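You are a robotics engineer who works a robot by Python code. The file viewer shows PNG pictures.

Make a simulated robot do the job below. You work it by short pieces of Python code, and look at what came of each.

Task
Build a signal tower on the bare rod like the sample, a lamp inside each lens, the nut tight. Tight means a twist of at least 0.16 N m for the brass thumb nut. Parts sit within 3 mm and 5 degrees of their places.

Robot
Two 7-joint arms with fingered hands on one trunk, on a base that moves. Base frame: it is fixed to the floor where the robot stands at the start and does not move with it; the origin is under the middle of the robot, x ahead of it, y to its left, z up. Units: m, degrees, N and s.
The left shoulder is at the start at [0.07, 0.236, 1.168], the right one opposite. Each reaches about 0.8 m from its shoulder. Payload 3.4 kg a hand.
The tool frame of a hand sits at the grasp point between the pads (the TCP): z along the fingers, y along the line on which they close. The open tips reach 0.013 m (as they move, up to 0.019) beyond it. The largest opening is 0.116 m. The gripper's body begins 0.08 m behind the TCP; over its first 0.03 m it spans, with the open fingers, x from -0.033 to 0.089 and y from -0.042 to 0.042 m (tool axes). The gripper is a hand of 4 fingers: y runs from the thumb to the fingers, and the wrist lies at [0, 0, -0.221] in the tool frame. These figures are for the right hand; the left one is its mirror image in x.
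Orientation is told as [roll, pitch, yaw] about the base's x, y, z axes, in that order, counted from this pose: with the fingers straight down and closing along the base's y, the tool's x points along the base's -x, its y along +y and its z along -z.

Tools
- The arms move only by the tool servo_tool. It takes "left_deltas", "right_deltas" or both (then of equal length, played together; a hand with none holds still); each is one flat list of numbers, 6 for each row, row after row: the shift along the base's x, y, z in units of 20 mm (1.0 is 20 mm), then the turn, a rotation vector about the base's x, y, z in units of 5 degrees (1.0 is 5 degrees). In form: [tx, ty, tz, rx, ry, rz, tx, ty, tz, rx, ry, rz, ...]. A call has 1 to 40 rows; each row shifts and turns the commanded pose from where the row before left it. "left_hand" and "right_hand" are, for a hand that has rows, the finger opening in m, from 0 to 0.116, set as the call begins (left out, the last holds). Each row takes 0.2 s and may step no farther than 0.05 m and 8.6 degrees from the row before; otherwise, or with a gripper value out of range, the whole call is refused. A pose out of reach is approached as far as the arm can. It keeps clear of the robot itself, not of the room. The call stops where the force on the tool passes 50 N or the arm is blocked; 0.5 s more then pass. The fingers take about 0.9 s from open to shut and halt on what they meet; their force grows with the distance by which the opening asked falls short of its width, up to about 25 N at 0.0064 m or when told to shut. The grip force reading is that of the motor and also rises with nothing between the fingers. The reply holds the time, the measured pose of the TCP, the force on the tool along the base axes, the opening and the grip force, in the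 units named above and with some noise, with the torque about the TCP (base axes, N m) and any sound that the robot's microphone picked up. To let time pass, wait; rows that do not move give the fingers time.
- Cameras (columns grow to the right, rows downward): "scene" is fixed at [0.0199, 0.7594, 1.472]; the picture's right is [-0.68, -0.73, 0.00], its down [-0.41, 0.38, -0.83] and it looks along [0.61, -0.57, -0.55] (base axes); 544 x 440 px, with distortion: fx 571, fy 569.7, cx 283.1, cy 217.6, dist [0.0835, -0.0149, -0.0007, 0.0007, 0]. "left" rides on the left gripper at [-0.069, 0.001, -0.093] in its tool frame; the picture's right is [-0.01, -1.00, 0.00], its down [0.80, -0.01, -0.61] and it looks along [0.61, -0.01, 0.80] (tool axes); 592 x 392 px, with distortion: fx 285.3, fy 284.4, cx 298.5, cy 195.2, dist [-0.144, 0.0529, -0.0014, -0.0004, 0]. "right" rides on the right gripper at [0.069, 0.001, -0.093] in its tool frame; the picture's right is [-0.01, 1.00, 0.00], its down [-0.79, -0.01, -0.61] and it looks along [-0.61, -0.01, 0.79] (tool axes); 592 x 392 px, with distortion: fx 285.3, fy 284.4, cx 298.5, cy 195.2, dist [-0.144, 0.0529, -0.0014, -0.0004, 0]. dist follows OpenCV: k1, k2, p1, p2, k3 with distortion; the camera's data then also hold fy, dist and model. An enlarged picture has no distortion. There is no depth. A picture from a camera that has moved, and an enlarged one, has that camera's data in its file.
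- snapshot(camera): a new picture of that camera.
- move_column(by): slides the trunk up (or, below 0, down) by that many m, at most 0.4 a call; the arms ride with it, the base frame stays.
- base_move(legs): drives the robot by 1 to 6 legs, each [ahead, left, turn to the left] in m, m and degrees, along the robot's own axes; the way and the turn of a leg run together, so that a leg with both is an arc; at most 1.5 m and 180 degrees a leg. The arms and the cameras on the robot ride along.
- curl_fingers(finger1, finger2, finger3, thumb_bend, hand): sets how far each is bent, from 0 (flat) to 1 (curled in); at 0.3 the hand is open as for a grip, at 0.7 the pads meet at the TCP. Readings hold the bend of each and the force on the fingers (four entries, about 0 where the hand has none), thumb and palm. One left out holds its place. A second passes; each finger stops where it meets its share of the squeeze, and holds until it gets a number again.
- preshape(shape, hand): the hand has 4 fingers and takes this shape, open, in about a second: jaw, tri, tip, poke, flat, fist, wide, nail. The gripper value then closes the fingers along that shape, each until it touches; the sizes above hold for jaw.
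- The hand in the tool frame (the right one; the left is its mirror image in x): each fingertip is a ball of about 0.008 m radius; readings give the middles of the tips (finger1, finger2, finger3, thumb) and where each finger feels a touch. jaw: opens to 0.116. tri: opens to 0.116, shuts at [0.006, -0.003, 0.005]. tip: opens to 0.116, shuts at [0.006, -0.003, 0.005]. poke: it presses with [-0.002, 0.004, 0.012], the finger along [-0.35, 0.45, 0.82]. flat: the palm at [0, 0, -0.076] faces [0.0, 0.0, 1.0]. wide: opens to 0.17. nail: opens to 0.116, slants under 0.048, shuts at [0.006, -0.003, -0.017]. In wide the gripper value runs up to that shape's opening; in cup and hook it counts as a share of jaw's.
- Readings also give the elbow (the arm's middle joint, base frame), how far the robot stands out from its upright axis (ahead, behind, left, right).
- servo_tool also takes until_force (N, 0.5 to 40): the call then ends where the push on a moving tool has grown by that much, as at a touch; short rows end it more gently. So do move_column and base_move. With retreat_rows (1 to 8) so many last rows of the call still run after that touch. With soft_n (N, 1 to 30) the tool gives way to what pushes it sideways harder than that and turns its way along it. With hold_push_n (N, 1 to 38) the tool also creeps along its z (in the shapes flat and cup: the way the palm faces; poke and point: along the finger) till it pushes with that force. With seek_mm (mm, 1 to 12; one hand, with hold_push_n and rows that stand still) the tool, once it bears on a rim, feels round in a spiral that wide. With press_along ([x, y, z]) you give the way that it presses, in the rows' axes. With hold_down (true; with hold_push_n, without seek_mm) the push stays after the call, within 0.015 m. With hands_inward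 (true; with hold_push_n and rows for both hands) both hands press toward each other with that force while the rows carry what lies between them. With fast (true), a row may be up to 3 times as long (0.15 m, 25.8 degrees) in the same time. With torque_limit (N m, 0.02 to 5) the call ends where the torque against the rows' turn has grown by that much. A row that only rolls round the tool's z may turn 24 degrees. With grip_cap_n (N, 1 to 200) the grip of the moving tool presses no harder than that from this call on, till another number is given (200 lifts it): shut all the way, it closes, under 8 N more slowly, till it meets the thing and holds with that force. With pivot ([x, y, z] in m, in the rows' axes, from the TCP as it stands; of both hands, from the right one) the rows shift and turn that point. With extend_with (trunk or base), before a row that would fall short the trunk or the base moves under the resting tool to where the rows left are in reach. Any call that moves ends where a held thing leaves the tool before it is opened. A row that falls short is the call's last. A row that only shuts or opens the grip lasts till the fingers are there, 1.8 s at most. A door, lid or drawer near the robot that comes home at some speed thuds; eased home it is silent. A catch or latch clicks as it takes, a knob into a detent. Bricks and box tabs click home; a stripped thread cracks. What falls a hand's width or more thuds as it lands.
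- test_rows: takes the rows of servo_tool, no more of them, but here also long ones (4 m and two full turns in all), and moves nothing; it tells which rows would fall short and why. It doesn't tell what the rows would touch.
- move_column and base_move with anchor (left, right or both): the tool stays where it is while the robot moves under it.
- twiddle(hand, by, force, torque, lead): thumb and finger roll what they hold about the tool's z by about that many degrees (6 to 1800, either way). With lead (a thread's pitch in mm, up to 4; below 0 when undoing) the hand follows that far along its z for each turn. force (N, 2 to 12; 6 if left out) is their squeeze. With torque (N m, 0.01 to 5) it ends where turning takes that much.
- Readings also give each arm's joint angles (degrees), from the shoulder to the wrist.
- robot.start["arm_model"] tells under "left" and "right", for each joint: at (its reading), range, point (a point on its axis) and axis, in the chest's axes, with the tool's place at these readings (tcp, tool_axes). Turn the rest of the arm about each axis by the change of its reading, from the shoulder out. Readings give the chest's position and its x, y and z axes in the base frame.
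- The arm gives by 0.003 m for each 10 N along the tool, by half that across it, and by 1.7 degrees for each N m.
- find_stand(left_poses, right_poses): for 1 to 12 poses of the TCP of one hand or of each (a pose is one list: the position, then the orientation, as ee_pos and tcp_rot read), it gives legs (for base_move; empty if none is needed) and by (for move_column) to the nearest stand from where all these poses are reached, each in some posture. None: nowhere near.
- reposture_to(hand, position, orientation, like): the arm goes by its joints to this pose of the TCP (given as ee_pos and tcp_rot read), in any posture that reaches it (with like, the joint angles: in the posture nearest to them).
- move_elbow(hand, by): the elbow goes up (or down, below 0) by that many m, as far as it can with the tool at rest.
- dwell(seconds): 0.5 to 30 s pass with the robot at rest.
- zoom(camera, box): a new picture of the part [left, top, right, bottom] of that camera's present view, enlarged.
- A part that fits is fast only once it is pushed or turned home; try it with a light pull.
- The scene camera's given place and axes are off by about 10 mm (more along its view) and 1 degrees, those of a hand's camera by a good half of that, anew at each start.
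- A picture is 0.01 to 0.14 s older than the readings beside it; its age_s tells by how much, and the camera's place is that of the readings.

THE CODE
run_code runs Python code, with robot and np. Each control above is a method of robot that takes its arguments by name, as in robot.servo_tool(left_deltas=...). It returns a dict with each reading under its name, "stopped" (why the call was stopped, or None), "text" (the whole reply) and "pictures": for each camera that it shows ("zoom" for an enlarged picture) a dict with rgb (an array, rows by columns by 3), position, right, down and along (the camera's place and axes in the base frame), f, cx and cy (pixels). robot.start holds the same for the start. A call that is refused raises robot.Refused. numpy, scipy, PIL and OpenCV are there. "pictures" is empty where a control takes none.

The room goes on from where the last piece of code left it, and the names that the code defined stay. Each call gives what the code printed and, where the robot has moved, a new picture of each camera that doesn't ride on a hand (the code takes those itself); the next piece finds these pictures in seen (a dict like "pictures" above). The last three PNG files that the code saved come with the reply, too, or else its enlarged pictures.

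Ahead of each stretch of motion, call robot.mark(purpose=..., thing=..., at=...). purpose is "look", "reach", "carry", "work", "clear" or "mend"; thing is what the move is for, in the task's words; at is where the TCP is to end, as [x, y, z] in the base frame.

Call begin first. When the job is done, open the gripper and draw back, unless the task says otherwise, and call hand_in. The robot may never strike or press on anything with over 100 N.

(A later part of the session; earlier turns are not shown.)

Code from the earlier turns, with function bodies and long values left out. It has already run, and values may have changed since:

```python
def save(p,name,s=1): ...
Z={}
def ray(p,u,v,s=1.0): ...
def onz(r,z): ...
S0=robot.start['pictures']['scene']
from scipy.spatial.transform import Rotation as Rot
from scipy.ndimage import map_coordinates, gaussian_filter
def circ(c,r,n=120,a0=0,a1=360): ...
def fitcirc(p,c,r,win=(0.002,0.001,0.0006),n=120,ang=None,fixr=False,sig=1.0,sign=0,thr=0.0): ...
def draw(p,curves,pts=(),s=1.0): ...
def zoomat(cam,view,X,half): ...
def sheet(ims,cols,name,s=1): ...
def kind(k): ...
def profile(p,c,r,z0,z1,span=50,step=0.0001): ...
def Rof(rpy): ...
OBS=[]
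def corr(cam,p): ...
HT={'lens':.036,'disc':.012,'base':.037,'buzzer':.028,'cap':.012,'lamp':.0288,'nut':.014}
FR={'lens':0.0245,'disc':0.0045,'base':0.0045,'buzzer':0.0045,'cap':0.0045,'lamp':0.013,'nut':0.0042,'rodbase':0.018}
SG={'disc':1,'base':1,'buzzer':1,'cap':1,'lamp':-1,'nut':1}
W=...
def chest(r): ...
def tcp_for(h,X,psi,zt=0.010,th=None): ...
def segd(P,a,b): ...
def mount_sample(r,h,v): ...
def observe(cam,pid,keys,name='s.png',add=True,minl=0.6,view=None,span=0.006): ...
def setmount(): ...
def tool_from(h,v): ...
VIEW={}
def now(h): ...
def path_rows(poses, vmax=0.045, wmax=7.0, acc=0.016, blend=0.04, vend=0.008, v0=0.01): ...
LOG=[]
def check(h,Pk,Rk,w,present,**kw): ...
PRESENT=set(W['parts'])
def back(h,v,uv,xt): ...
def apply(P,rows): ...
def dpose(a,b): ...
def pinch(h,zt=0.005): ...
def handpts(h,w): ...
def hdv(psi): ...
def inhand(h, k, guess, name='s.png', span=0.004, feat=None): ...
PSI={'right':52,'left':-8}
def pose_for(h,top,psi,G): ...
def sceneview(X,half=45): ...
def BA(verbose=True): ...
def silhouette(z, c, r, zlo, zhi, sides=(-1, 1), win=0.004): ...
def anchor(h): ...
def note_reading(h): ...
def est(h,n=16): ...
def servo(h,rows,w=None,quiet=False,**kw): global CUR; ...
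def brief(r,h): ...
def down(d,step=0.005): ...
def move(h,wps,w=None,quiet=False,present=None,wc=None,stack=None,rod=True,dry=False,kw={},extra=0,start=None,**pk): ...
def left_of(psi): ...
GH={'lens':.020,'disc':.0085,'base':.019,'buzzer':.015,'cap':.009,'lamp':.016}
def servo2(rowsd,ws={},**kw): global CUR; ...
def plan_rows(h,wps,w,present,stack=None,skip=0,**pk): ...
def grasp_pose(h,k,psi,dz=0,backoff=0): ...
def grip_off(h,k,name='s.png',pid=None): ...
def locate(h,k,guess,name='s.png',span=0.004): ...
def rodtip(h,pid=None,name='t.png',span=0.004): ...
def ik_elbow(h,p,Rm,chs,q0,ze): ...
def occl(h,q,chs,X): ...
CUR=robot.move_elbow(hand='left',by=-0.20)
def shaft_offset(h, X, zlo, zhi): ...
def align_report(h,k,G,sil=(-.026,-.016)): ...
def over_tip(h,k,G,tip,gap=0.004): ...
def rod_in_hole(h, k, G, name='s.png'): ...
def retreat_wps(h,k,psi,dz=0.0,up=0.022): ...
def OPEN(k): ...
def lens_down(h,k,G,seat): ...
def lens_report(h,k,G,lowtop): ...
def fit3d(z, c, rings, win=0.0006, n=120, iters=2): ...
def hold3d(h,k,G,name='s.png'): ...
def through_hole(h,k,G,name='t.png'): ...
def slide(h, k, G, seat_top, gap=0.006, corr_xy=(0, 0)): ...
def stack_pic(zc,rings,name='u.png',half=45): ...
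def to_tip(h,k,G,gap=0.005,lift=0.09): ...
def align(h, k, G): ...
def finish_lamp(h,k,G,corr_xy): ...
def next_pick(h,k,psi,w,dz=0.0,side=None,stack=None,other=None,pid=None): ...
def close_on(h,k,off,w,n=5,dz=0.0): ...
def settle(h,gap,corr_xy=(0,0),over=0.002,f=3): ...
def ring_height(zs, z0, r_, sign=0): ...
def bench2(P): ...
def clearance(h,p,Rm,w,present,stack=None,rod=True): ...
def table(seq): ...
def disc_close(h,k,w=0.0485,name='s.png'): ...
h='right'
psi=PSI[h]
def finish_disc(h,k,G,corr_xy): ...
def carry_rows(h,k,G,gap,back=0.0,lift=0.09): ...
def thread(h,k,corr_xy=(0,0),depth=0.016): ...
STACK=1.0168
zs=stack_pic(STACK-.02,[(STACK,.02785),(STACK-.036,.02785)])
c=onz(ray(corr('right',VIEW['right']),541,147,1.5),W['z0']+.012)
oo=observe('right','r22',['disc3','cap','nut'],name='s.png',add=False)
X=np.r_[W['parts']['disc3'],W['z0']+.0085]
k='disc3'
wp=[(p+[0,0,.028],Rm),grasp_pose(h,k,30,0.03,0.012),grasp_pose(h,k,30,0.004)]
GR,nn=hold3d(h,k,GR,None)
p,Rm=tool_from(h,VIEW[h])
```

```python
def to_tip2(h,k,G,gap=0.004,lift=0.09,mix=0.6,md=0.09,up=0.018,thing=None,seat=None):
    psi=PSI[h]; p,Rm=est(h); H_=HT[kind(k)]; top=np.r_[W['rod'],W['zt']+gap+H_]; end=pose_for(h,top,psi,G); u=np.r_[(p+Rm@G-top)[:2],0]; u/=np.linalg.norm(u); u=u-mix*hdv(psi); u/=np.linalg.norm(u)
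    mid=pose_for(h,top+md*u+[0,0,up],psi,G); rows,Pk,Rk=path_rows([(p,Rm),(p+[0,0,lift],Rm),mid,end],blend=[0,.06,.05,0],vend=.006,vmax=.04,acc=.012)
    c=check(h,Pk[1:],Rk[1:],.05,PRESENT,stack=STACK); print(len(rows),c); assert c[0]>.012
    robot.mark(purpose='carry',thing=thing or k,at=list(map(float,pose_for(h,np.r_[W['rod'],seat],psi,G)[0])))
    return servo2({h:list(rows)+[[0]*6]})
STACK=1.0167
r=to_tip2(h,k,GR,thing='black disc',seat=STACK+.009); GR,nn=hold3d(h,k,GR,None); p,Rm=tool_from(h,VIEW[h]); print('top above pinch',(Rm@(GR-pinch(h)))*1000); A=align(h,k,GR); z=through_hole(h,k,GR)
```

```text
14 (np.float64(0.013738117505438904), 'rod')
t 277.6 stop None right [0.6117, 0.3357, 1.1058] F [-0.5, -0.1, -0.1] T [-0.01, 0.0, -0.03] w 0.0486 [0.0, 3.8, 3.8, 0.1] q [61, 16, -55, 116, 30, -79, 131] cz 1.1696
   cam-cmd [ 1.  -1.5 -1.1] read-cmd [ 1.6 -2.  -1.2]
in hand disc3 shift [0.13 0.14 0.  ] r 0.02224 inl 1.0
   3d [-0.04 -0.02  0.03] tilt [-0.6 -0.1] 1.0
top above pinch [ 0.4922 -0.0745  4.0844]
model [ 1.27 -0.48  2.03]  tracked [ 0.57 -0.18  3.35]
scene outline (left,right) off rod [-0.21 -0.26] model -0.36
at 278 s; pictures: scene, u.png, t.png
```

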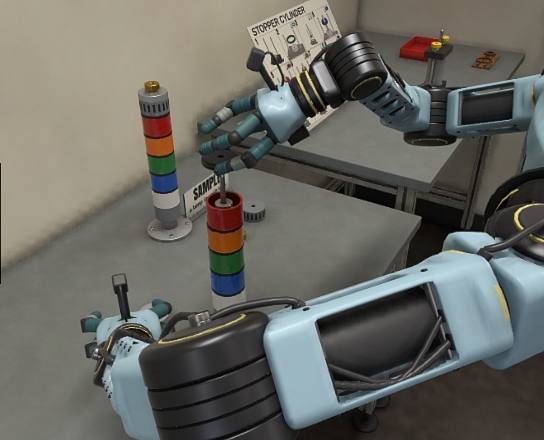

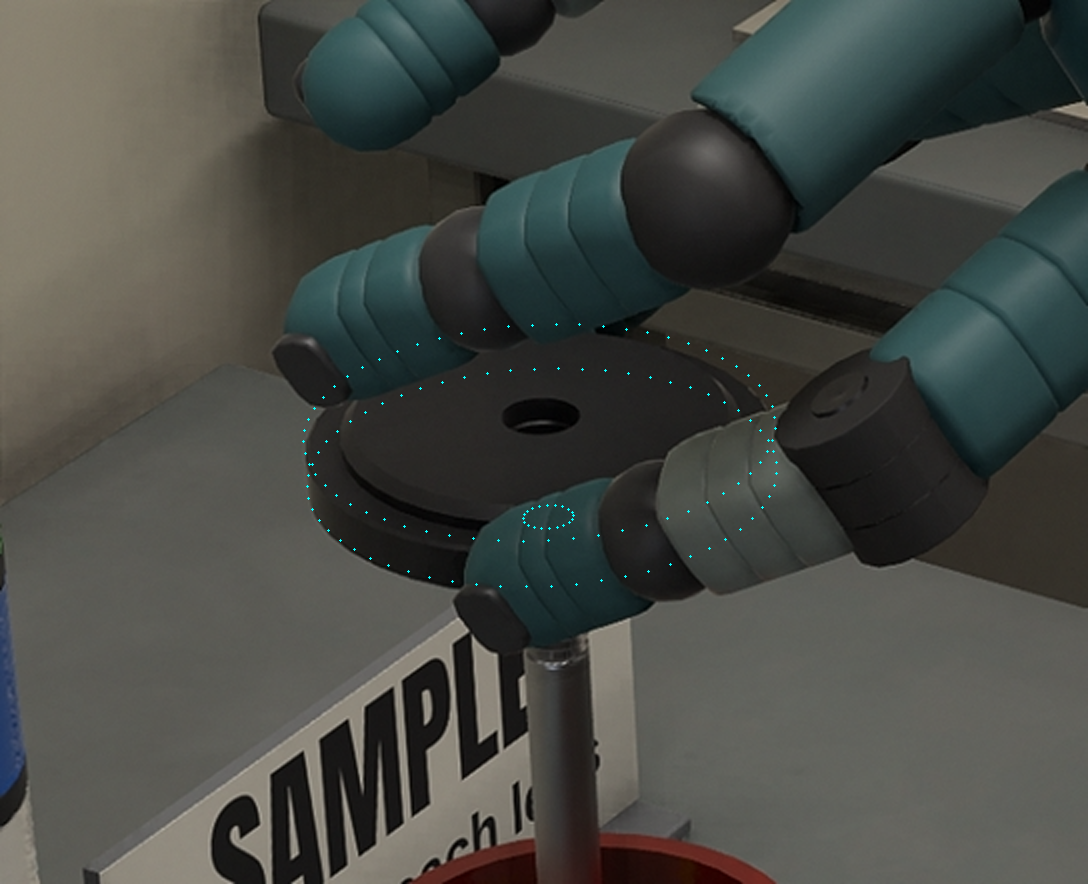

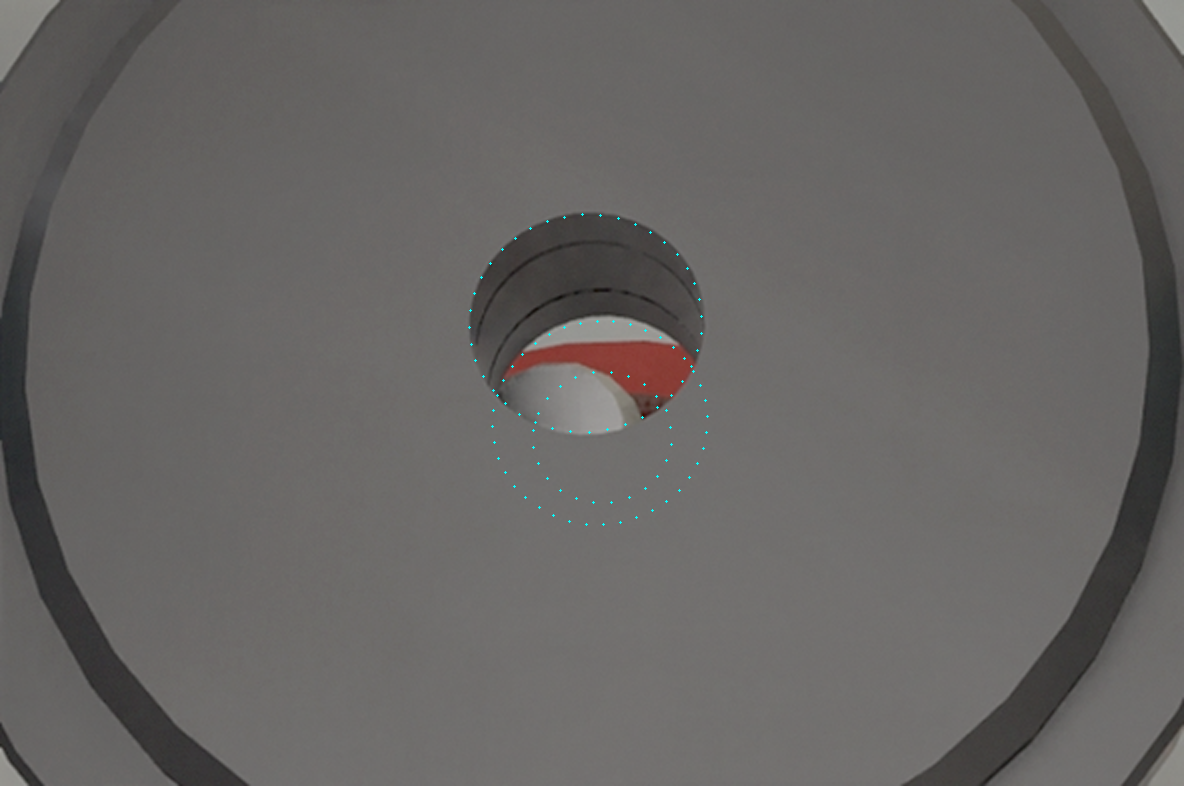

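```python
d=0.0019*left_of(psi); r=servo(h,[np.r_[d/0.02,0,0,0]]); GR,nn=hold3d(h,k,GR,None); A=align(h,k,GR); z=through_hole(h,k,GR)
```

```text
t 278.3 stop None right [0.6108, 0.3366, 1.1071] F [-0.6, -0.1, 0.2] T [0.02, 0.0, 0.01] w 0.0487 [0.0, 4.3, 4.3, 0.0] q [62, 16, -55, 116, 30, -80, 131] cz 1.1696
   cam-cmd [ 1.8 -0.6 -0.4] read-cmd [ 2.2 -2.2  0.1] rot [-0.06 -0.09 -0.27]
in hand disc3 shift [ 0.06 -0.09  0.  ] r 0.02224 inl 1.0
   3d [-0.03 -0.02  0.02] tilt [-0.4 -0.2] 1.0
model [0.58 1.4  2.76]  tracked [-0.47  0.81  3.27]
scene outline (left,right) off rod [-0.08 -0.03] model -1.48
at 278 s; pictures: scene, u.png, t.png
```

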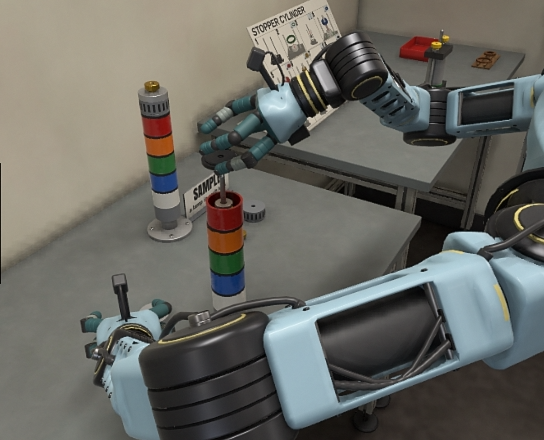

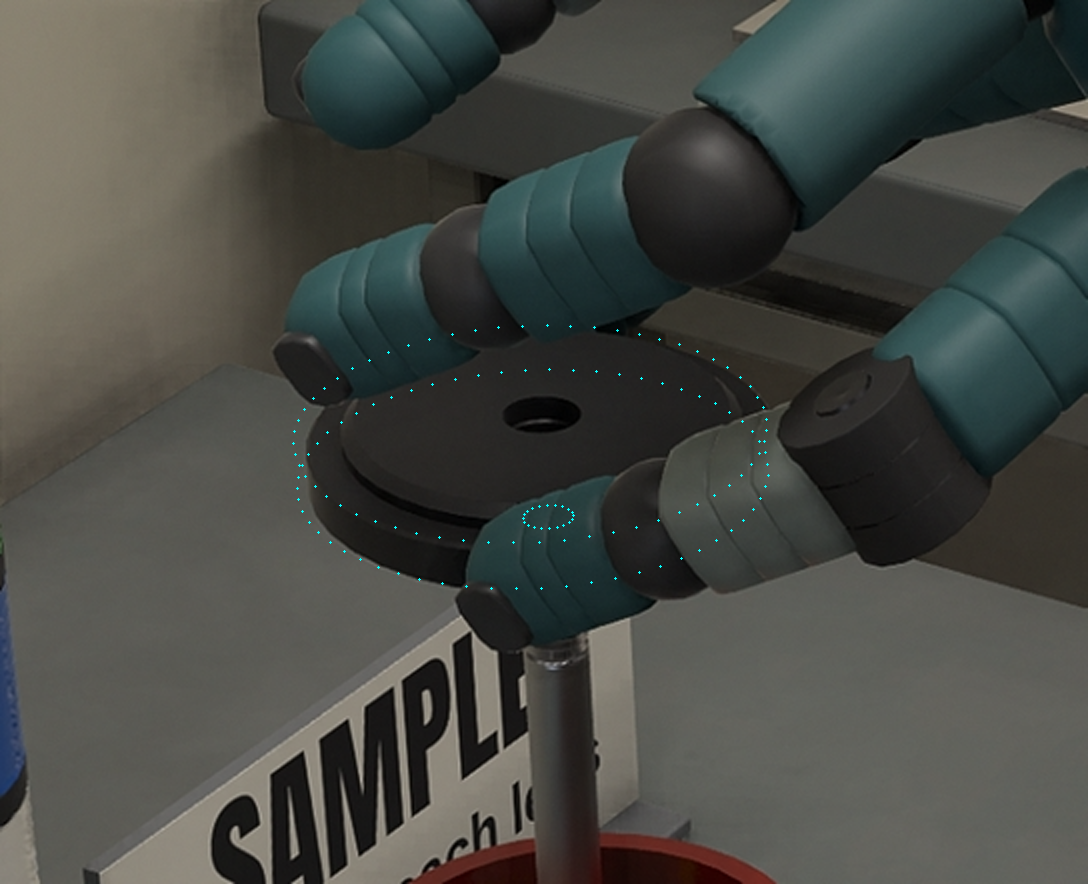

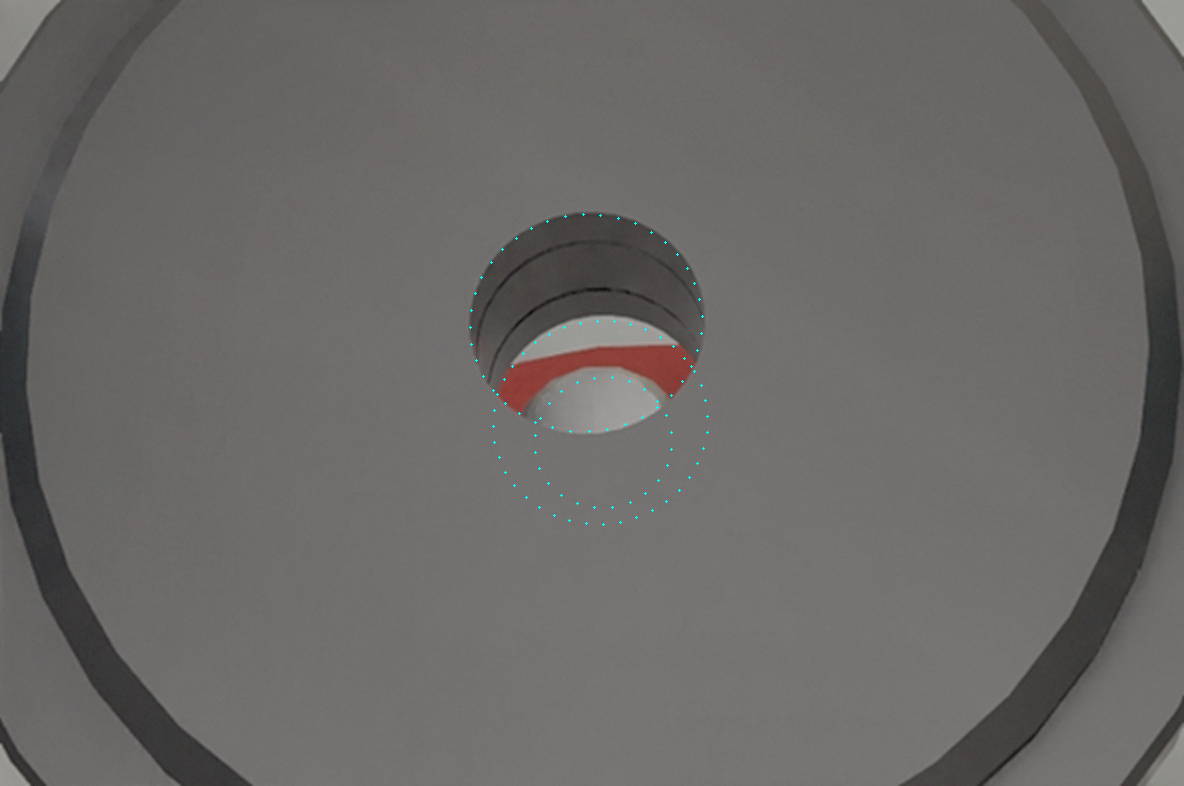

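```python
finish_disc(h,k,GR,(0,0))
STACK=1.0259; k='buzzer'; W['parts']['nut']=oo['nut']['c'][:2]
offR,GR=next_pick(h,k,18,.074,side=-0.09*left_of(52)-np.array([0,0,.03]),pid='r23')
zs=stack_pic(STACK-.02,[(STACK-.003,.02785),(STACK-.009,.02785)]); print(ring_height(zs,STACK,.0222))
```

```text
t 279.9 stop None right [0.6089, 0.3379, 1.0909] F [1.0, 0.0, 0.1] T [-0.01, 0.01, -0.04] w 0.0487 [0.0, 4.7, 4.1, 0.1] q [60, 16, -56, 116, 28, -78, 132] cz 1.1696
   cam-cmd [ 0.  -1.2 -0.8] read-cmd [ 0.3 -0.9 -0.1] rot [-0.07 -0.15 -0.13]
in hand disc3 shift [ 0.12 -0.05  0.  ] r 0.02224 inl 1.0
   3d [-0.04 -0.05  0.12] tilt [-0.2 -0.2] 1.0
rows 4 clearance 0.0036 rod
t 281.2 stop None right [0.6085, 0.3383, 1.0468] F [1.62, -1.04, 0.1] T [-0.04, -0.01, 0.01] w 0.0488 [0.0, 5.4, 3.9, 0.0] q [55, 18, -60, 116, 22, -73, 133] cz 1.1697
   cam-cmd [ 0.4 -0.6 -0.3] read-cmd [-0.1 -0.5  0. ] rot [-0.15 -0.16 -0.26]
in hand disc3 shift [-0.09 -0.08  0.  ] r 0.02221 inl 0.95
   3d [-0.03 -0.05  0.19] tilt [0.1 0.3] 0.98
gap 0.006415488920973664
t 283.5 stop stopped in row 9 (right hand): the force on the tool changed by as much as was asked; the commanded pose now lies on the row's line, as far along as the tool got right [0.6095, 0.337, 1.0411] F [0.09, 0.59, 3.05] T [-0.01, 0.05, 0.0] w 0.0487 [0.0, 5.3, 5.5, 0.0] q [54, 19, -60, 116, 22, -72, 133] cz 1.1697
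   >> stopped in row 9 (right hand): the force on the tool changed by as much as was asked; the commanded pose now lies on the row's line, as far along as the tool got
in hand disc3 shift [-0.33  0.39  0.  ] r 0.02223 inl 0.94
   3d [-0.04 -0.05  0.18] tilt [-0.1  0.1] 0.98
top error 0.0006176327207231356
right rows 16 clearance 0.0089 rod
t 289.1 stop None right [0.8747, 0.0578, 0.7741] F [0.2, 0.3, 0.3] T [-0.03, 0.01, -0.01] w 0.0735 [0.1, 0.0, 0.1, 0.1] q [35, 32, -51, 66, -2, -24, 150] cz 1.1696
   cam-cmd [ 0.1  3.2 -0.6] read-cmd [0.7 0.6 1. ]
buzzer d [0.1 1.7] 0.00464 0.91 
right buzzer ahead -0.9 left -1.6 top above pinch 13.9
(np.float64(1.0253398161274743), array([0.03, 0.04]), 0.6833333333333333)
at 289 s; pictures: scene, t.png, s.png, u.png
```

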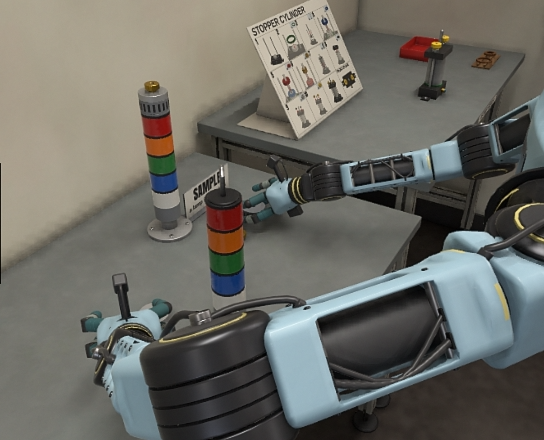

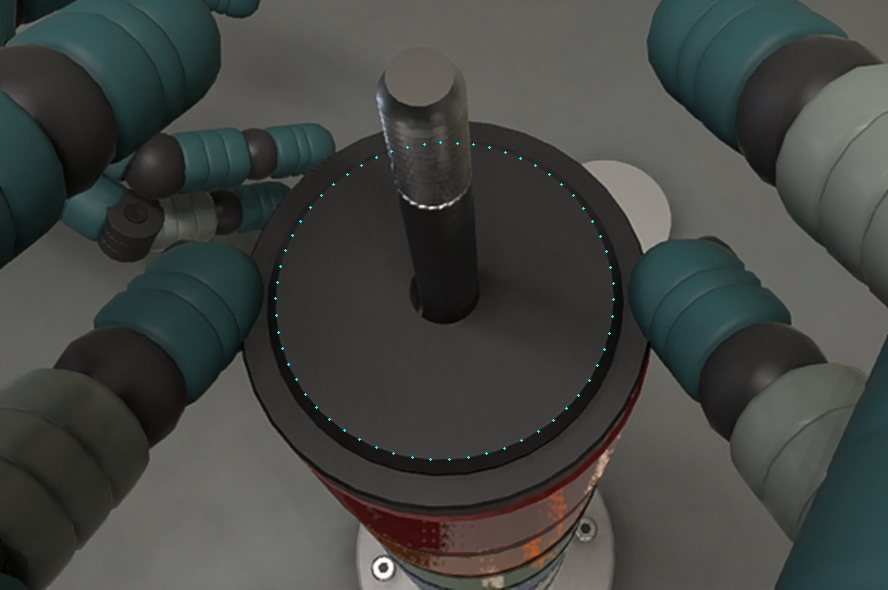

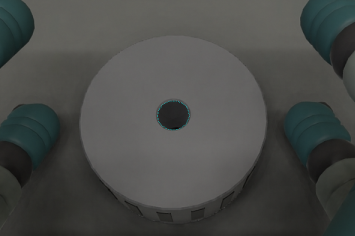

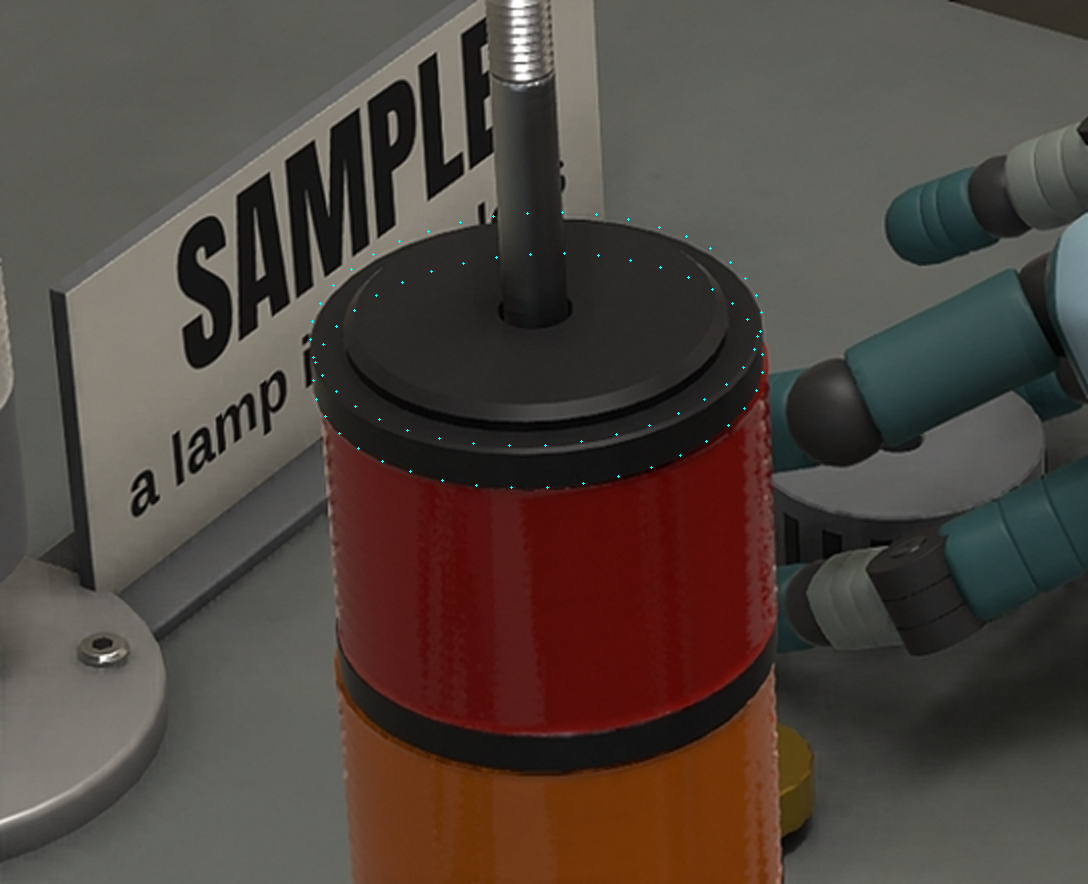

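```python
STACK=1.0255
GR=close_on(h,k,offR,0.048)
p,Rm=est(h); top=np.r_[W['rod'],W['zt']+0.006+HT[k]]; end=pose_for(h,top-0.062*hdv(psi),psi,GR)
rows,Pk,Rk=path_rows([(p,Rm),(p+[0,0,.09],Rm),end],blend=[0,.06,0],vmax=.04,acc=.012,vend=.006); c=check(h,Pk[1:],Rk[1:],.05,PRESENT,stack=STACK); print(len(rows),c); assert c[0]>.012
robot.mark(purpose='carry',thing='buzzer',at=list(map(float,pose_for(h,np.r_[W['rod'],STACK+.025],psi,GR)[0])))
r=servo2({h:list(rows)+[[0]*6]}); GR=locate(h,k,GR,'s.png'); f=rodtip(h,None)
```

```text
t 290.9 stop None right [0.874, 0.0566, 0.7734] F [-0.31, -0.16, -0.08] T [0.01, 0.06, 0.03] w 0.0483 [0.0, 1.6, 1.8, 0.0] q [35, 33, -51, 66, -2, -24, 150] cz 1.1696
   cam-cmd [-0.8  0.7  0.4] read-cmd [0.  0.7 0.3] rot [ 0.03 -0.46  0.03]
buzzer d [-0.6 -0.9] 0.00467 0.9 
right buzzer ahead -0.3 left -0.5 top above pinch 12.8
in hand buzzer shift [0.02 0.01 0.  ] r 0.00467 inl 0.97
16 (np.float64(0.0375937808944394), 'rod')
t 295.5 stop None right [0.5728, 0.2853, 1.1174] F [-0.5, 0.5, -1.5] T [0.0, -0.05, 0.01] w 0.0477 [0.1, 5.3, 5.3, 0.0] q [62, 25, -54, 130, 35, -85, 137] cz 1.1697
   cam-cmd [ 0.1 -0.7 -1.3] read-cmd [ 0.9 -2.1  0.5]
in hand buzzer shift [-0.29 -0.01  0.  ] r 0.00465 inl 1.0
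tip d [-0.3   1.88] inl 0.96 score 4.38 True
at 296 s; pictures: scene, s.png, t.png
```

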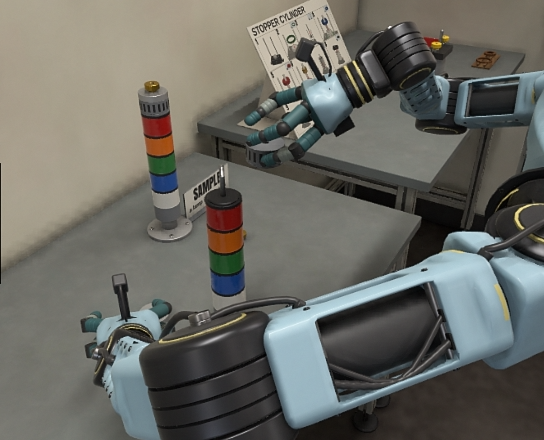

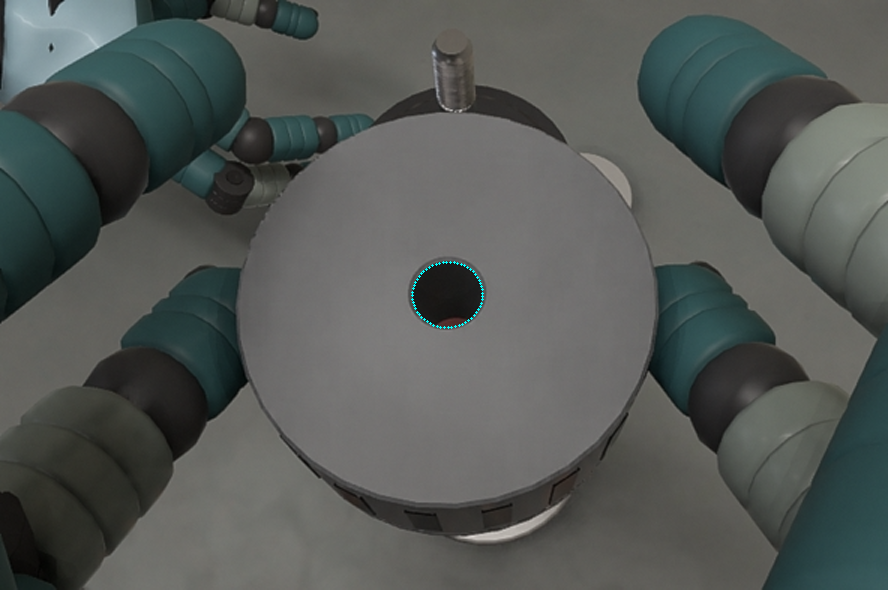

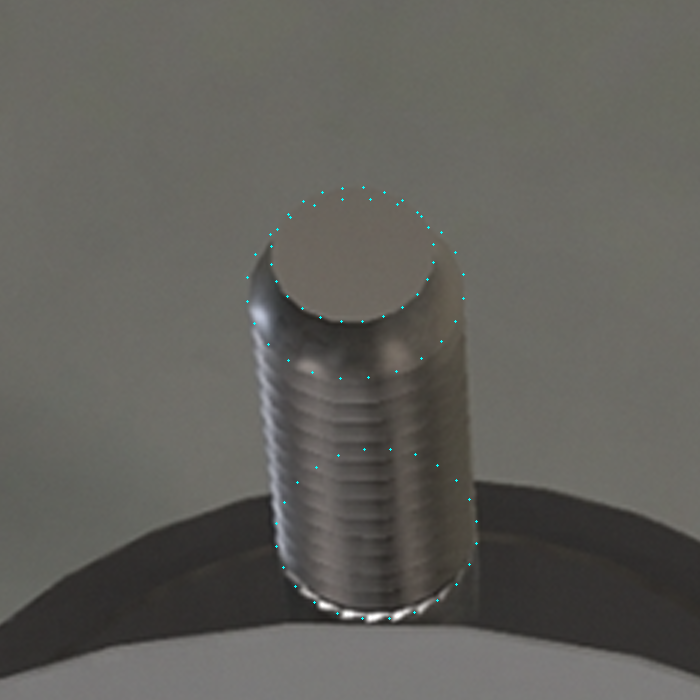

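```python
r=over_tip(h,k,GR,f['c'],gap=0.003); GR=locate(h,k,GR,'s.png'); A=align(h,k,GR)
```

```text
shift [38.0636 52.2639 -1.4162]
t 296.8 stop None right [0.6104, 0.3406, 1.1138] F [-0.2, 0.0, -0.1] T [-0.01, -0.03, -0.02] w 0.0477 [0.1, 5.7, 5.7, 0.0] q [65, 17, -57, 115, 32, -78, 133] cz 1.1708
   cam-cmd [ 0.8  0.5 -1.1] read-cmd [ 0.4  0.9 -1.7] rot [ 0.06 -0.14  0.11]
in hand buzzer shift [ 0.05 -0.06  0.  ] r 0.00463 inl 0.85
model [0.51 3.08 3.25]  tracked [-0.11  2.87  4.13]
scene outline (left,right) off rod [-0.94 -1.84] model -2.79
at 297 s; pictures: scene, s.png, u.png
```

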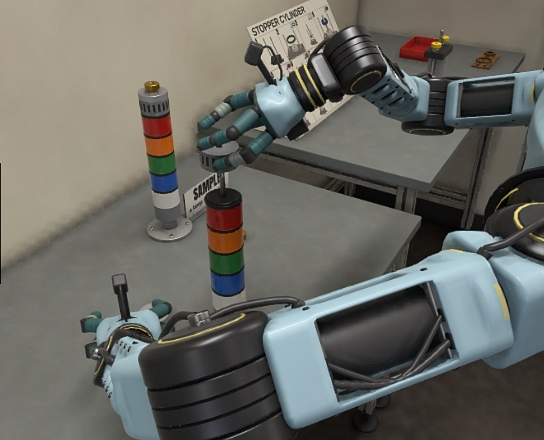

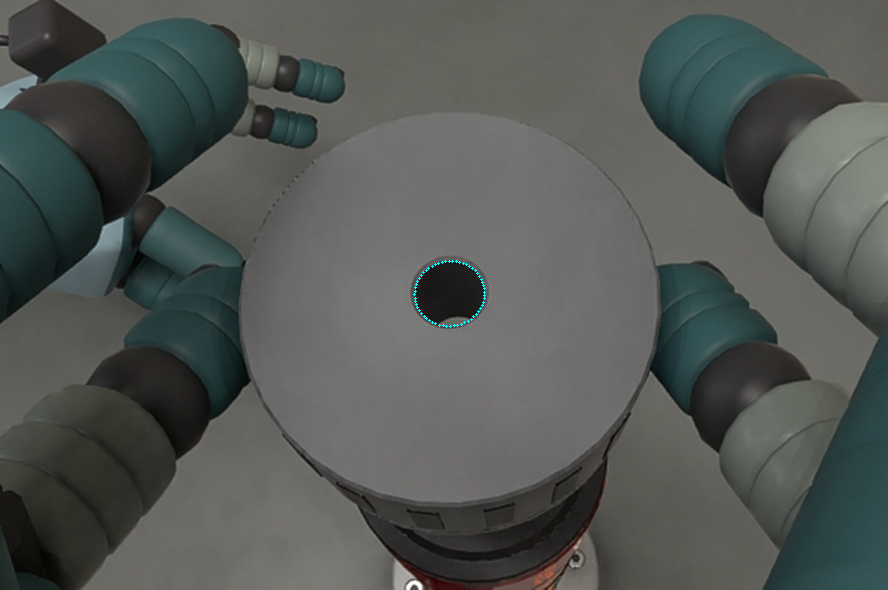

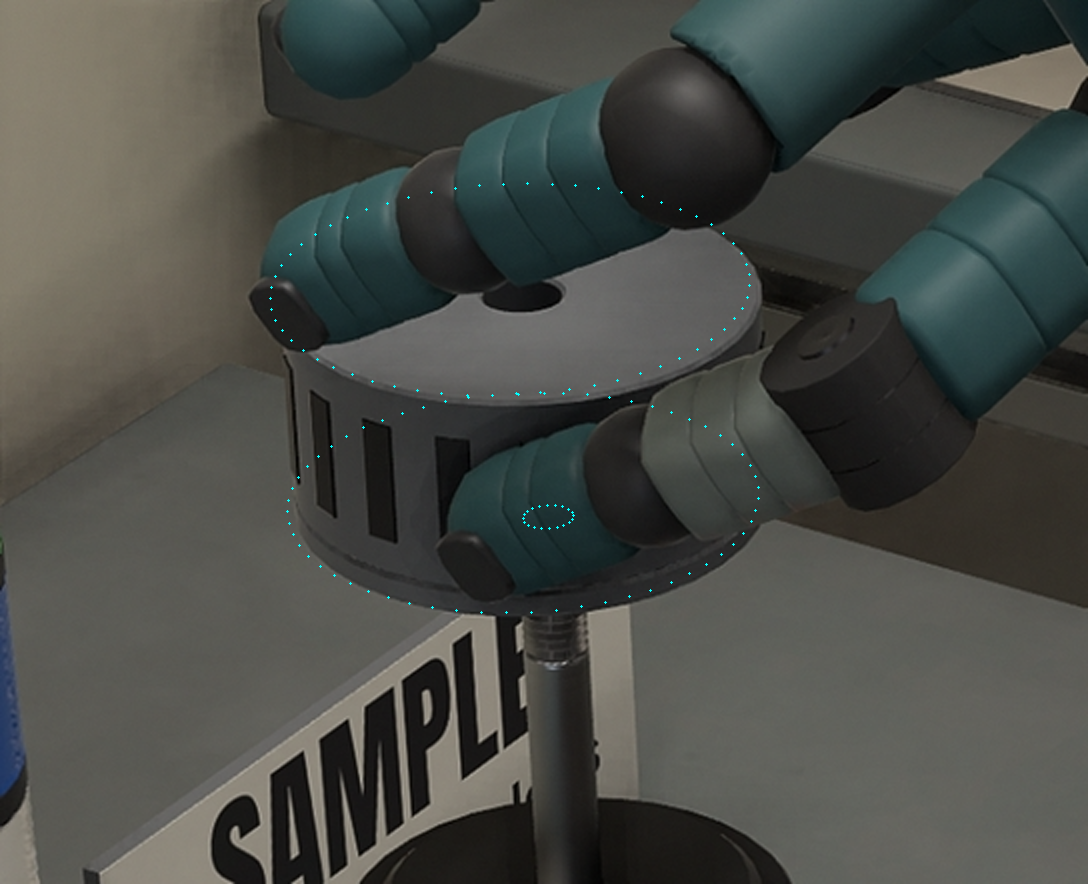

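```python
p,Rm=now(h); tp=p+Rm@GR; view=corr(h,VIEW[h]); c0=np.r_[tp[:2]-0.0016*hdv(psi)[:2],STACK]; z=corr(h,zoomat(h,view,c0-0.012*hdv(psi),60)); a0=psi+180
cur=[]
for rr_,dz,sg in((.0222,0,-1),(.02785,-.0033,0)):
    f2=fitcirc(z,c0+[0,0,dz],rr_,win=(.0018,.001,.0005),ang=np.linspace(a0-55,a0+55,60),fixr=True,sign=sg); d=f2['c']-tp; print(rr_,'disc ahead %.2f left %.2f'%(d@hdv(psi)*1000,d@left_of(psi)*1000),f2['inl']); cur.append(circ(f2['c'],rr_,90))
z2=dict(z); z2['rgb']=np.clip(255*(z['rgb']/255.)**.6,0,255).astype(np.uint8); save(draw(z2,cur+[circ(tp-[0,0,.028],.02785,90)],s=1.8),'t.png')
```

```text
0.0222 disc ahead -1.18 left -1.09 0.9333333333333333
0.02785 disc ahead -1.99 left -1.77 0.7166666666666667
at 297 s; pictures: t.png
```

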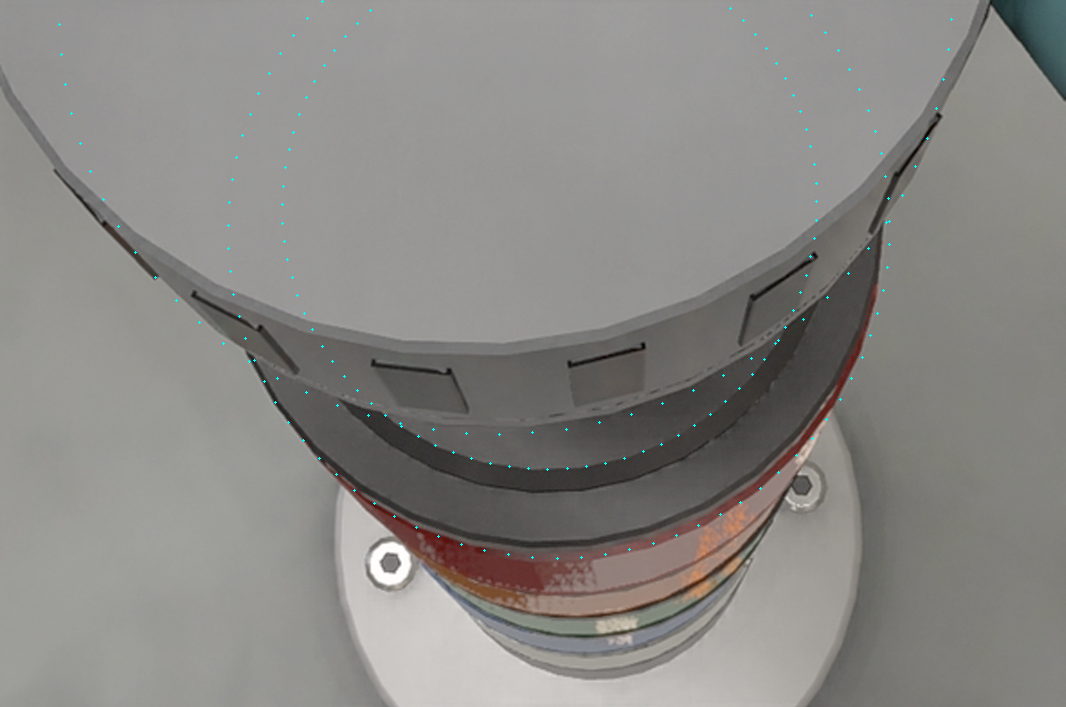

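```python
ok=thread(h,k,(-0.0015*hdv(psi)-0.0010*left_of(psi))[:2],depth=0.02); G3=locate(h,k,GR,None)
assert ok and np.linalg.norm(G3-GR)<0.0015
r=slide(h,k,G3,STACK+0.025,0.006); p,Rm=now(h); gap=0.5*((p+Rm@G3)[2]+(est(h)[0]+est(h)[1]@G3)[2])-STACK-0.025; print('gap',gap); assert .003<gap<.009
F=np.array(r[h+'_mean force']); r=settle(h,gap,np.clip(F[:2]*0.0003,-.0005,.0005),over=0.0015); p,Rm=now(h); print('top',p+Rm@G3,STACK+.025)
zs=stack_pic(STACK+.01,[(STACK+.025,.02785),(STACK-.003,.02785)]); inhand(h,k,G3,'s.png');
```

```text
t 298.9 stop None right [0.6103, 0.3362, 1.0942] F [-0.2, 0.0, -1.1] T [0.06, -0.02, 0.0] w 0.0477 [0.1, 6.7, 6.6, 0.0] q [63, 18, -58, 116, 30, -76, 133] cz 1.1708
   cam-cmd [ 0.8 -0.5 -1.4] read-cmd [ 0.4 -1.7 -1.3] rot [ 0.14 -0.15  0.09]
in hand buzzer shift [-0.09 -0.25  0.  ] r 0.00479 inl 0.97
rows 4 clearance 0.011 rod
t 300.2 stop None right [0.6111, 0.3369, 1.0618] F [0.09, -0.33, -0.79] T [-0.03, 0.0, 0.01] w 0.0476 [0.1, 6.9, 6.9, 0.0] q [59, 19, -61, 116, 26, -73, 134] cz 1.1708
   cam-cmd [ 1.6  0.1 -1.3] read-cmd [ 1.2 -1.  -1.7] rot [ 0.11 -0.16  0.11]
gap 0.005985756721888523
t 302.3 stop stopped in row 8 (right hand): the force on the tool changed by as much as was asked; the commanded pose now lies on the row's line, as far along as the tool got right [0.6105, 0.3351, 1.0572] F [-0.29, 0.47, 3.02] T [-0.01, -0.01, 0.01] w 0.0475 [0.0, 7.6, 8.0, 0.1] q [59, 20, -62, 116, 26, -72, 135] cz 1.1709
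   >> stopped in row 8 (right hand): the force on the tool changed by as much as was asked; the commanded pose now lies on the row's line, as far along as the tool got
top [0.607  0.3332 1.0506] 1.0505
in hand buzzer shift [0.41 0.85 0.  ] r 0.00518 inl 0.76
at 302 s; pictures: scene, u.png, s.png
```

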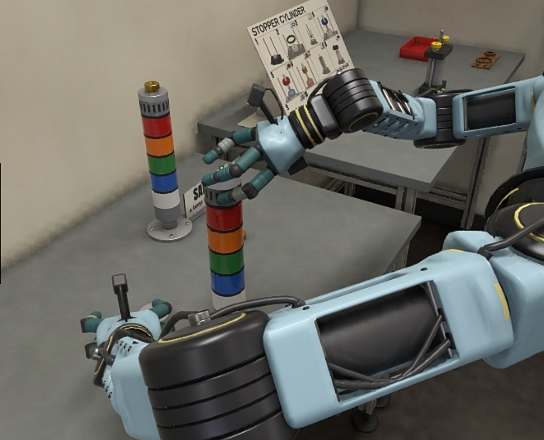

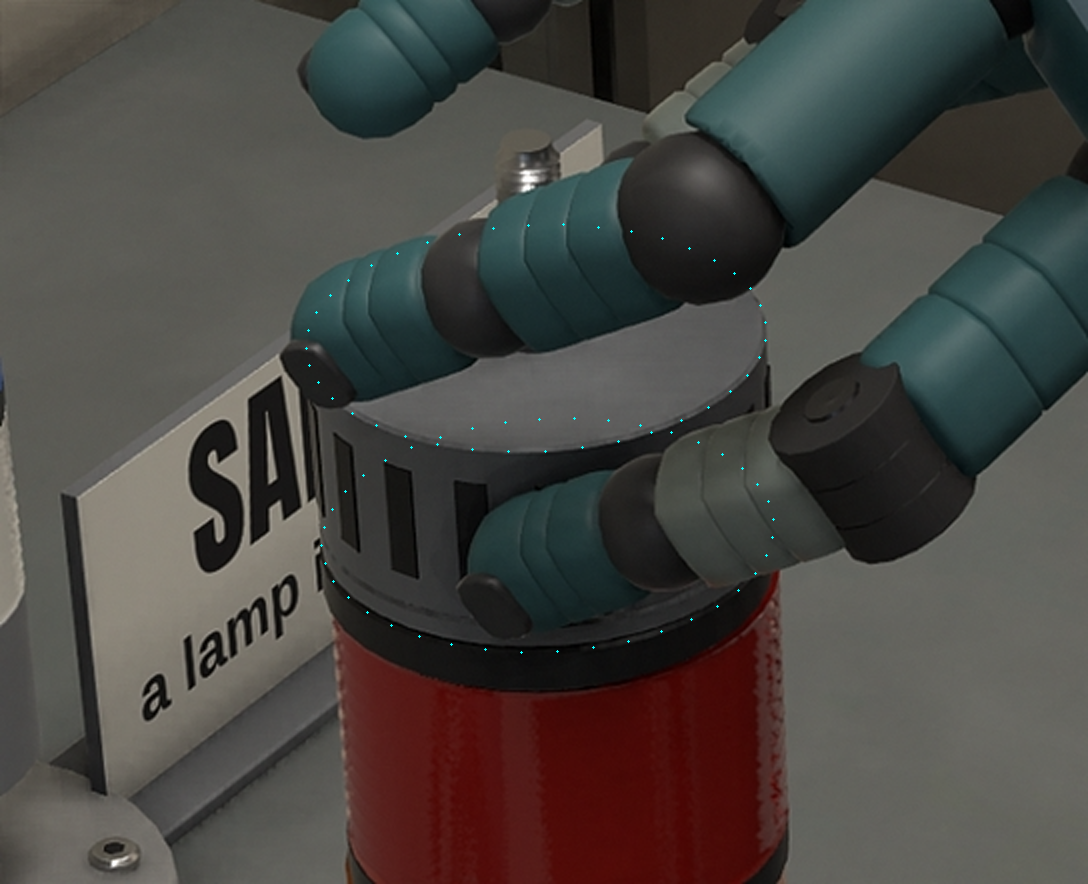

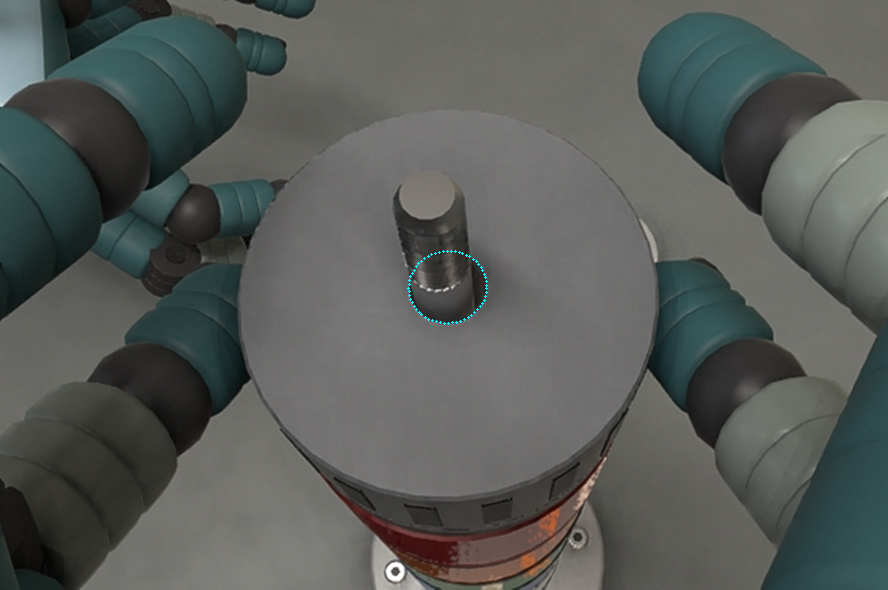

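```python
z=corr('scene',Z['k.png']); zs_,I=profile(z,np.r_[W['rod'],1.0],.004,W['zt']-.017,W['zt']-.003,span=25,step=.00005); g=I.mean(1); g=g-gaussian_filter(g,20)
ps=np.arange(.0007,.0022,.00001); a=[abs((g*np.hanning(len(g))*np.exp(2j*np.pi*zs_/q_)).sum()) for q_ in ps]; print('pitch',ps[np.argmax(a)])
STACK=1.0506
ch=chest(CUR); q0=np.array(CUR['right_joint angles'])
def chest_after(ahead,turn,dz=0):
    hd0=16.45; d=ahead*hdv(hd0+turn/2); return ch[0]+d+[0,0,dz],Rot.from_euler('z',turn,degrees=True).as_matrix()@ch[1]
nutX=np.r_[W['parts']['nut'],W['z0']+.014]
for ahead,turn in((.05,12),(.07,12)):
    for name,X,dz in(('nut',nutX,0),('rod',np.r_[W['rod'],1.085],0),('rod',np.r_[W['rod'],1.085],.12)):
        c2=chest_after(ahead,turn,dz)
        for yaw in(0,-45,-90):
            out=[]
            for ze in(1.0,1.1,1.2,1.3):
                q,e=ik_elbow('right',X,Rof([0,0,yaw]),c2,np.array([60,40,-60,70,20,-95,30.]),ze+dz)
                if e<.02: out.append(str([int(x) for x in q]))
            print(ahead,turn,name,dz,yaw,' '.join(out))
```

```text
pitch 0.0012500000000000015
0.05 12 nut 0 0 [42, 24, -31, 57, 37, -89, -51] [73, 36, -100, 57, 89, -65, -39]
0.05 12 nut 0 -45 [42, 24, -31, 57, 37, -89, -6] [73, 36, -100, 57, 89, -65, 5]
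0.05 12 nut 0 -90 [42, 24, -31, 57, 37, -89, 38] [73, 36, -100, 57, 89, -65, 50]
0.05 12 rod 0 0 [94, 15, -71, 83, 91, -110, 7] [119, 16, -104, 83, 119, -88, 1]
0.05 12 rod 0 -45 [94, 15, -71, 83, 91, -110, 52] [119, 16, -104, 83, 119, -88, 46]
0.05 12 rod 0 -90 [94, 15, -71, 83, 91, -110, 97] [119, 16, -104, 83, 119, -88, 91]
0.05 12 rod 0.12 0 [72, 15, -65, 90, 72, -108, 6] [96, 19, -95, 90, 96, -86, 8] [121, 10, -126, 90, 124, -64, 0]
0.05 12 rod 0.12 -45 [72, 15, -65, 90, 72, -108, 51] [96, 19, -95, 90, 96, -86, 53] [121, 10, -126, 90, 124, -64, 44]
0.05 12 rod 0.12 -90 [72, 15, -65, 90, 72, -108, 96] [96, 19, -95, 90, 96, -86, 98] [121, 10, -125, 90, 124, -64, 89]
0.07 12 nut 0 0 [40, 30, -37, 65, 44, -89, -46] [72, 41, -98, 65, 86, -65, -35]
0.07 12 nut 0 -45 [40, 30, -37, 65, 44, -89, -1] [72, 41, -98, 65, 85, -65, 9]
0.07 12 nut 0 -90 [40, 30, -37, 65, 44, -89, 43] [72, 41, -98, 65, 85, -65, 54]
0.07 12 rod 0 0 [94, 16, -71, 88, 93, -110, 11] [119, 18, -102, 88, 118, -88, 5]
0.07 12 rod 0 -45 [94, 16, -71, 88, 93, -110, 56] [119, 18, -102, 88, 118, -88, 50]
0.07 12 rod 0 -90 [94, 16, -71, 88, 93, -110, 101] [119, 18, -102, 88, 118, -88, 95]
0.07 12 rod 0.12 0 [72, 17, -67, 95, 73, -108, 10] [96, 21, -95, 95, 96, -86, 11] [121, 12, -123, 95, 121, -65, 4]
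0.07 12 rod 0.12 -45 [72, 17, -67, 95, 73, -108, 55] [96, 21, -95, 95, 96, -86, 56] [121, 12, -123, 95, 121, -65, 49]
0.07 12 rod 0.12 -90 [72, 17, -67, 95, 73, -107, 100] [96, 21, -95, 95, 96, -86, 101] [121, 12, -123, 95, 121, -65, 94]
at 302 s; pictures: none, as the robot has not moved
```

```python
import inspect
from PIL import Image
for c in ['scene','left','right']:
    v=robot.snapshot(camera=c)['pictures'][c]
    Image.fromarray(v['rgb']).resize((v['rgb'].shape[1]*2,v['rgb'].shape[0]*2),Image.LANCZOS).save(c+'.png')
print(CUR['text'])
print(W)
print(GH,FR)
```

```text
time_s: 302.3
left_ee_pos: [0.6392, 0.4989, 0.8524]
left_tcp_rot: [0.0, -60.5, -25.1]
left_wrist_force: [-0.3, 0.6, -0.3]
left_mean force: [0.11, -0.69, -0.82]
left_wrist_torque: [0.02, -0.04, 0.0]
left_width: 0.0745
left_finger_force: 0.1
left_shape: jaw
left_bend: [0.45, 0.45, 0.45, 0.44]
left_finger forces: [0.1, 0.0, 0.0, 0.1, 0.1, 0.0]
left_fingertips: [[-0.0191, 0.0451, 0.0046], [0.0191, 0.0446, 0.0052], [0.0198, -0.045, 0.0061], [-0.0191, -0.0447, 0.0051]]
left_joint angles: [91.1, 58.3, -130.3, 91.6, 52.0, 11.9, 122.6]
left_elbow: [0.2298, 0.6172, 1.159]
right_ee_pos: [0.6105, 0.3351, 1.0572]
right_tcp_rot: [-0.1, 59.8, -128.0]
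right_wrist_force: [-0.1, 0.3, 0.0]
right_mean force: [-0.29, 0.47, 3.02]
right_wrist_torque: [-0.01, -0.01, 0.01]
right_width: 0.0475
right_finger_force: 0.0
right_shape: jaw
right_bend: [0.54, 0.53, 0.53, 0.54]
right_finger forces: [0.0, 7.6, 8.0, 0.1, 0.0, 0.1]
right_fingertips: [[0.0189, 0.0325, 0.0038], [-0.019, 0.0316, 0.0049], [-0.0186, -0.033, 0.005], [0.0188, -0.0318, 0.0053]]
right_touch: [-, [-0.0193, 0.0269, 0.0034], [-0.0183, -0.0266, 0.0055], -]
right_joint angles: [59.1, 20.4, -62.0, 116.7, 26.2, -72.7, 135.1]
right_elbow: [0.5187, -0.095, 1.0492]
right joints allow a turn about the tool's z of: [70.0, -360.0]
trunk travel left (down, up): [-0.678, 0.262]
robot x, y, heading: [0.1383, 0.1161, 16.4]
stands out: [0.644, 0.263, 0.531, 0.372]
chest position: [0.1395, 0.1163, 1.1709]
chest axes: [[0.9588, 0.2842, -0.0027], [-0.2842, 0.9588, -0.0012], [0.0022, 0.0019, 1.0]]
stopped in row 8 (right hand): the force on the tool changed by as much as was asked; the commanded pose now lies on the row's line, as far along as the tool got
{'z0': np.float64(0.7393919657047292), 'parts': {'base': array([ 0.9108, -0.0651]), 'disc1': array([ 0.8057, -0.0675]), 'buzzer': array([0.8689, 0.0553]), 'nut': array([0.8219, 0.1357]), 'white': array([0.7532, 0.0432]), 'lamp1': array([ 0.725 , -0.1454]), 'red': array([ 0.6794, -0.0634]), 'disc2': array([0.6025, 0.0335]), 'lamp2': array([0.7518, 0.146 ]), 'lamp3': array([0.7079, 0.1368]), 'disc3': array([0.7738, 0.2045]), 'orange': array([0.6147, 0.153 ]), 'lamp4': array([0.5445, 0.2092]), 'blue': array([0.7929, 0.2528]), 'disc4': array([0.7365, 0.3289]), 'cap': array([0.7341, 0.4081]), 'green': array([0.7038, 0.5031]), 'lamp5': array([0.7055, 0.5899]), 'disc5': array([0.6144, 0.4655])}, 'rod': array([0.6072, 0.3325]), 'zb': np.float64(0.7794968706887775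), 'zt': np.float64(1.077025409295703), 'sample': array([0.9527, 0.2285, 1.0783])}
{'lens': 0.02, 'disc': 0.0085, 'base': 0.019, 'buzzer': 0.015, 'cap': 0.009, 'lamp': 0.016} {'lens': 0.0243, 'disc': 0.0222, 'base': 0.0045, 'buzzer': 0.0045, 'cap': 0.0045, 'lamp': 0.01295, 'nut': 0.0137, 'rodbase': 0.018}
at 302 s; pictures: scene.png, left.png, right.png
```

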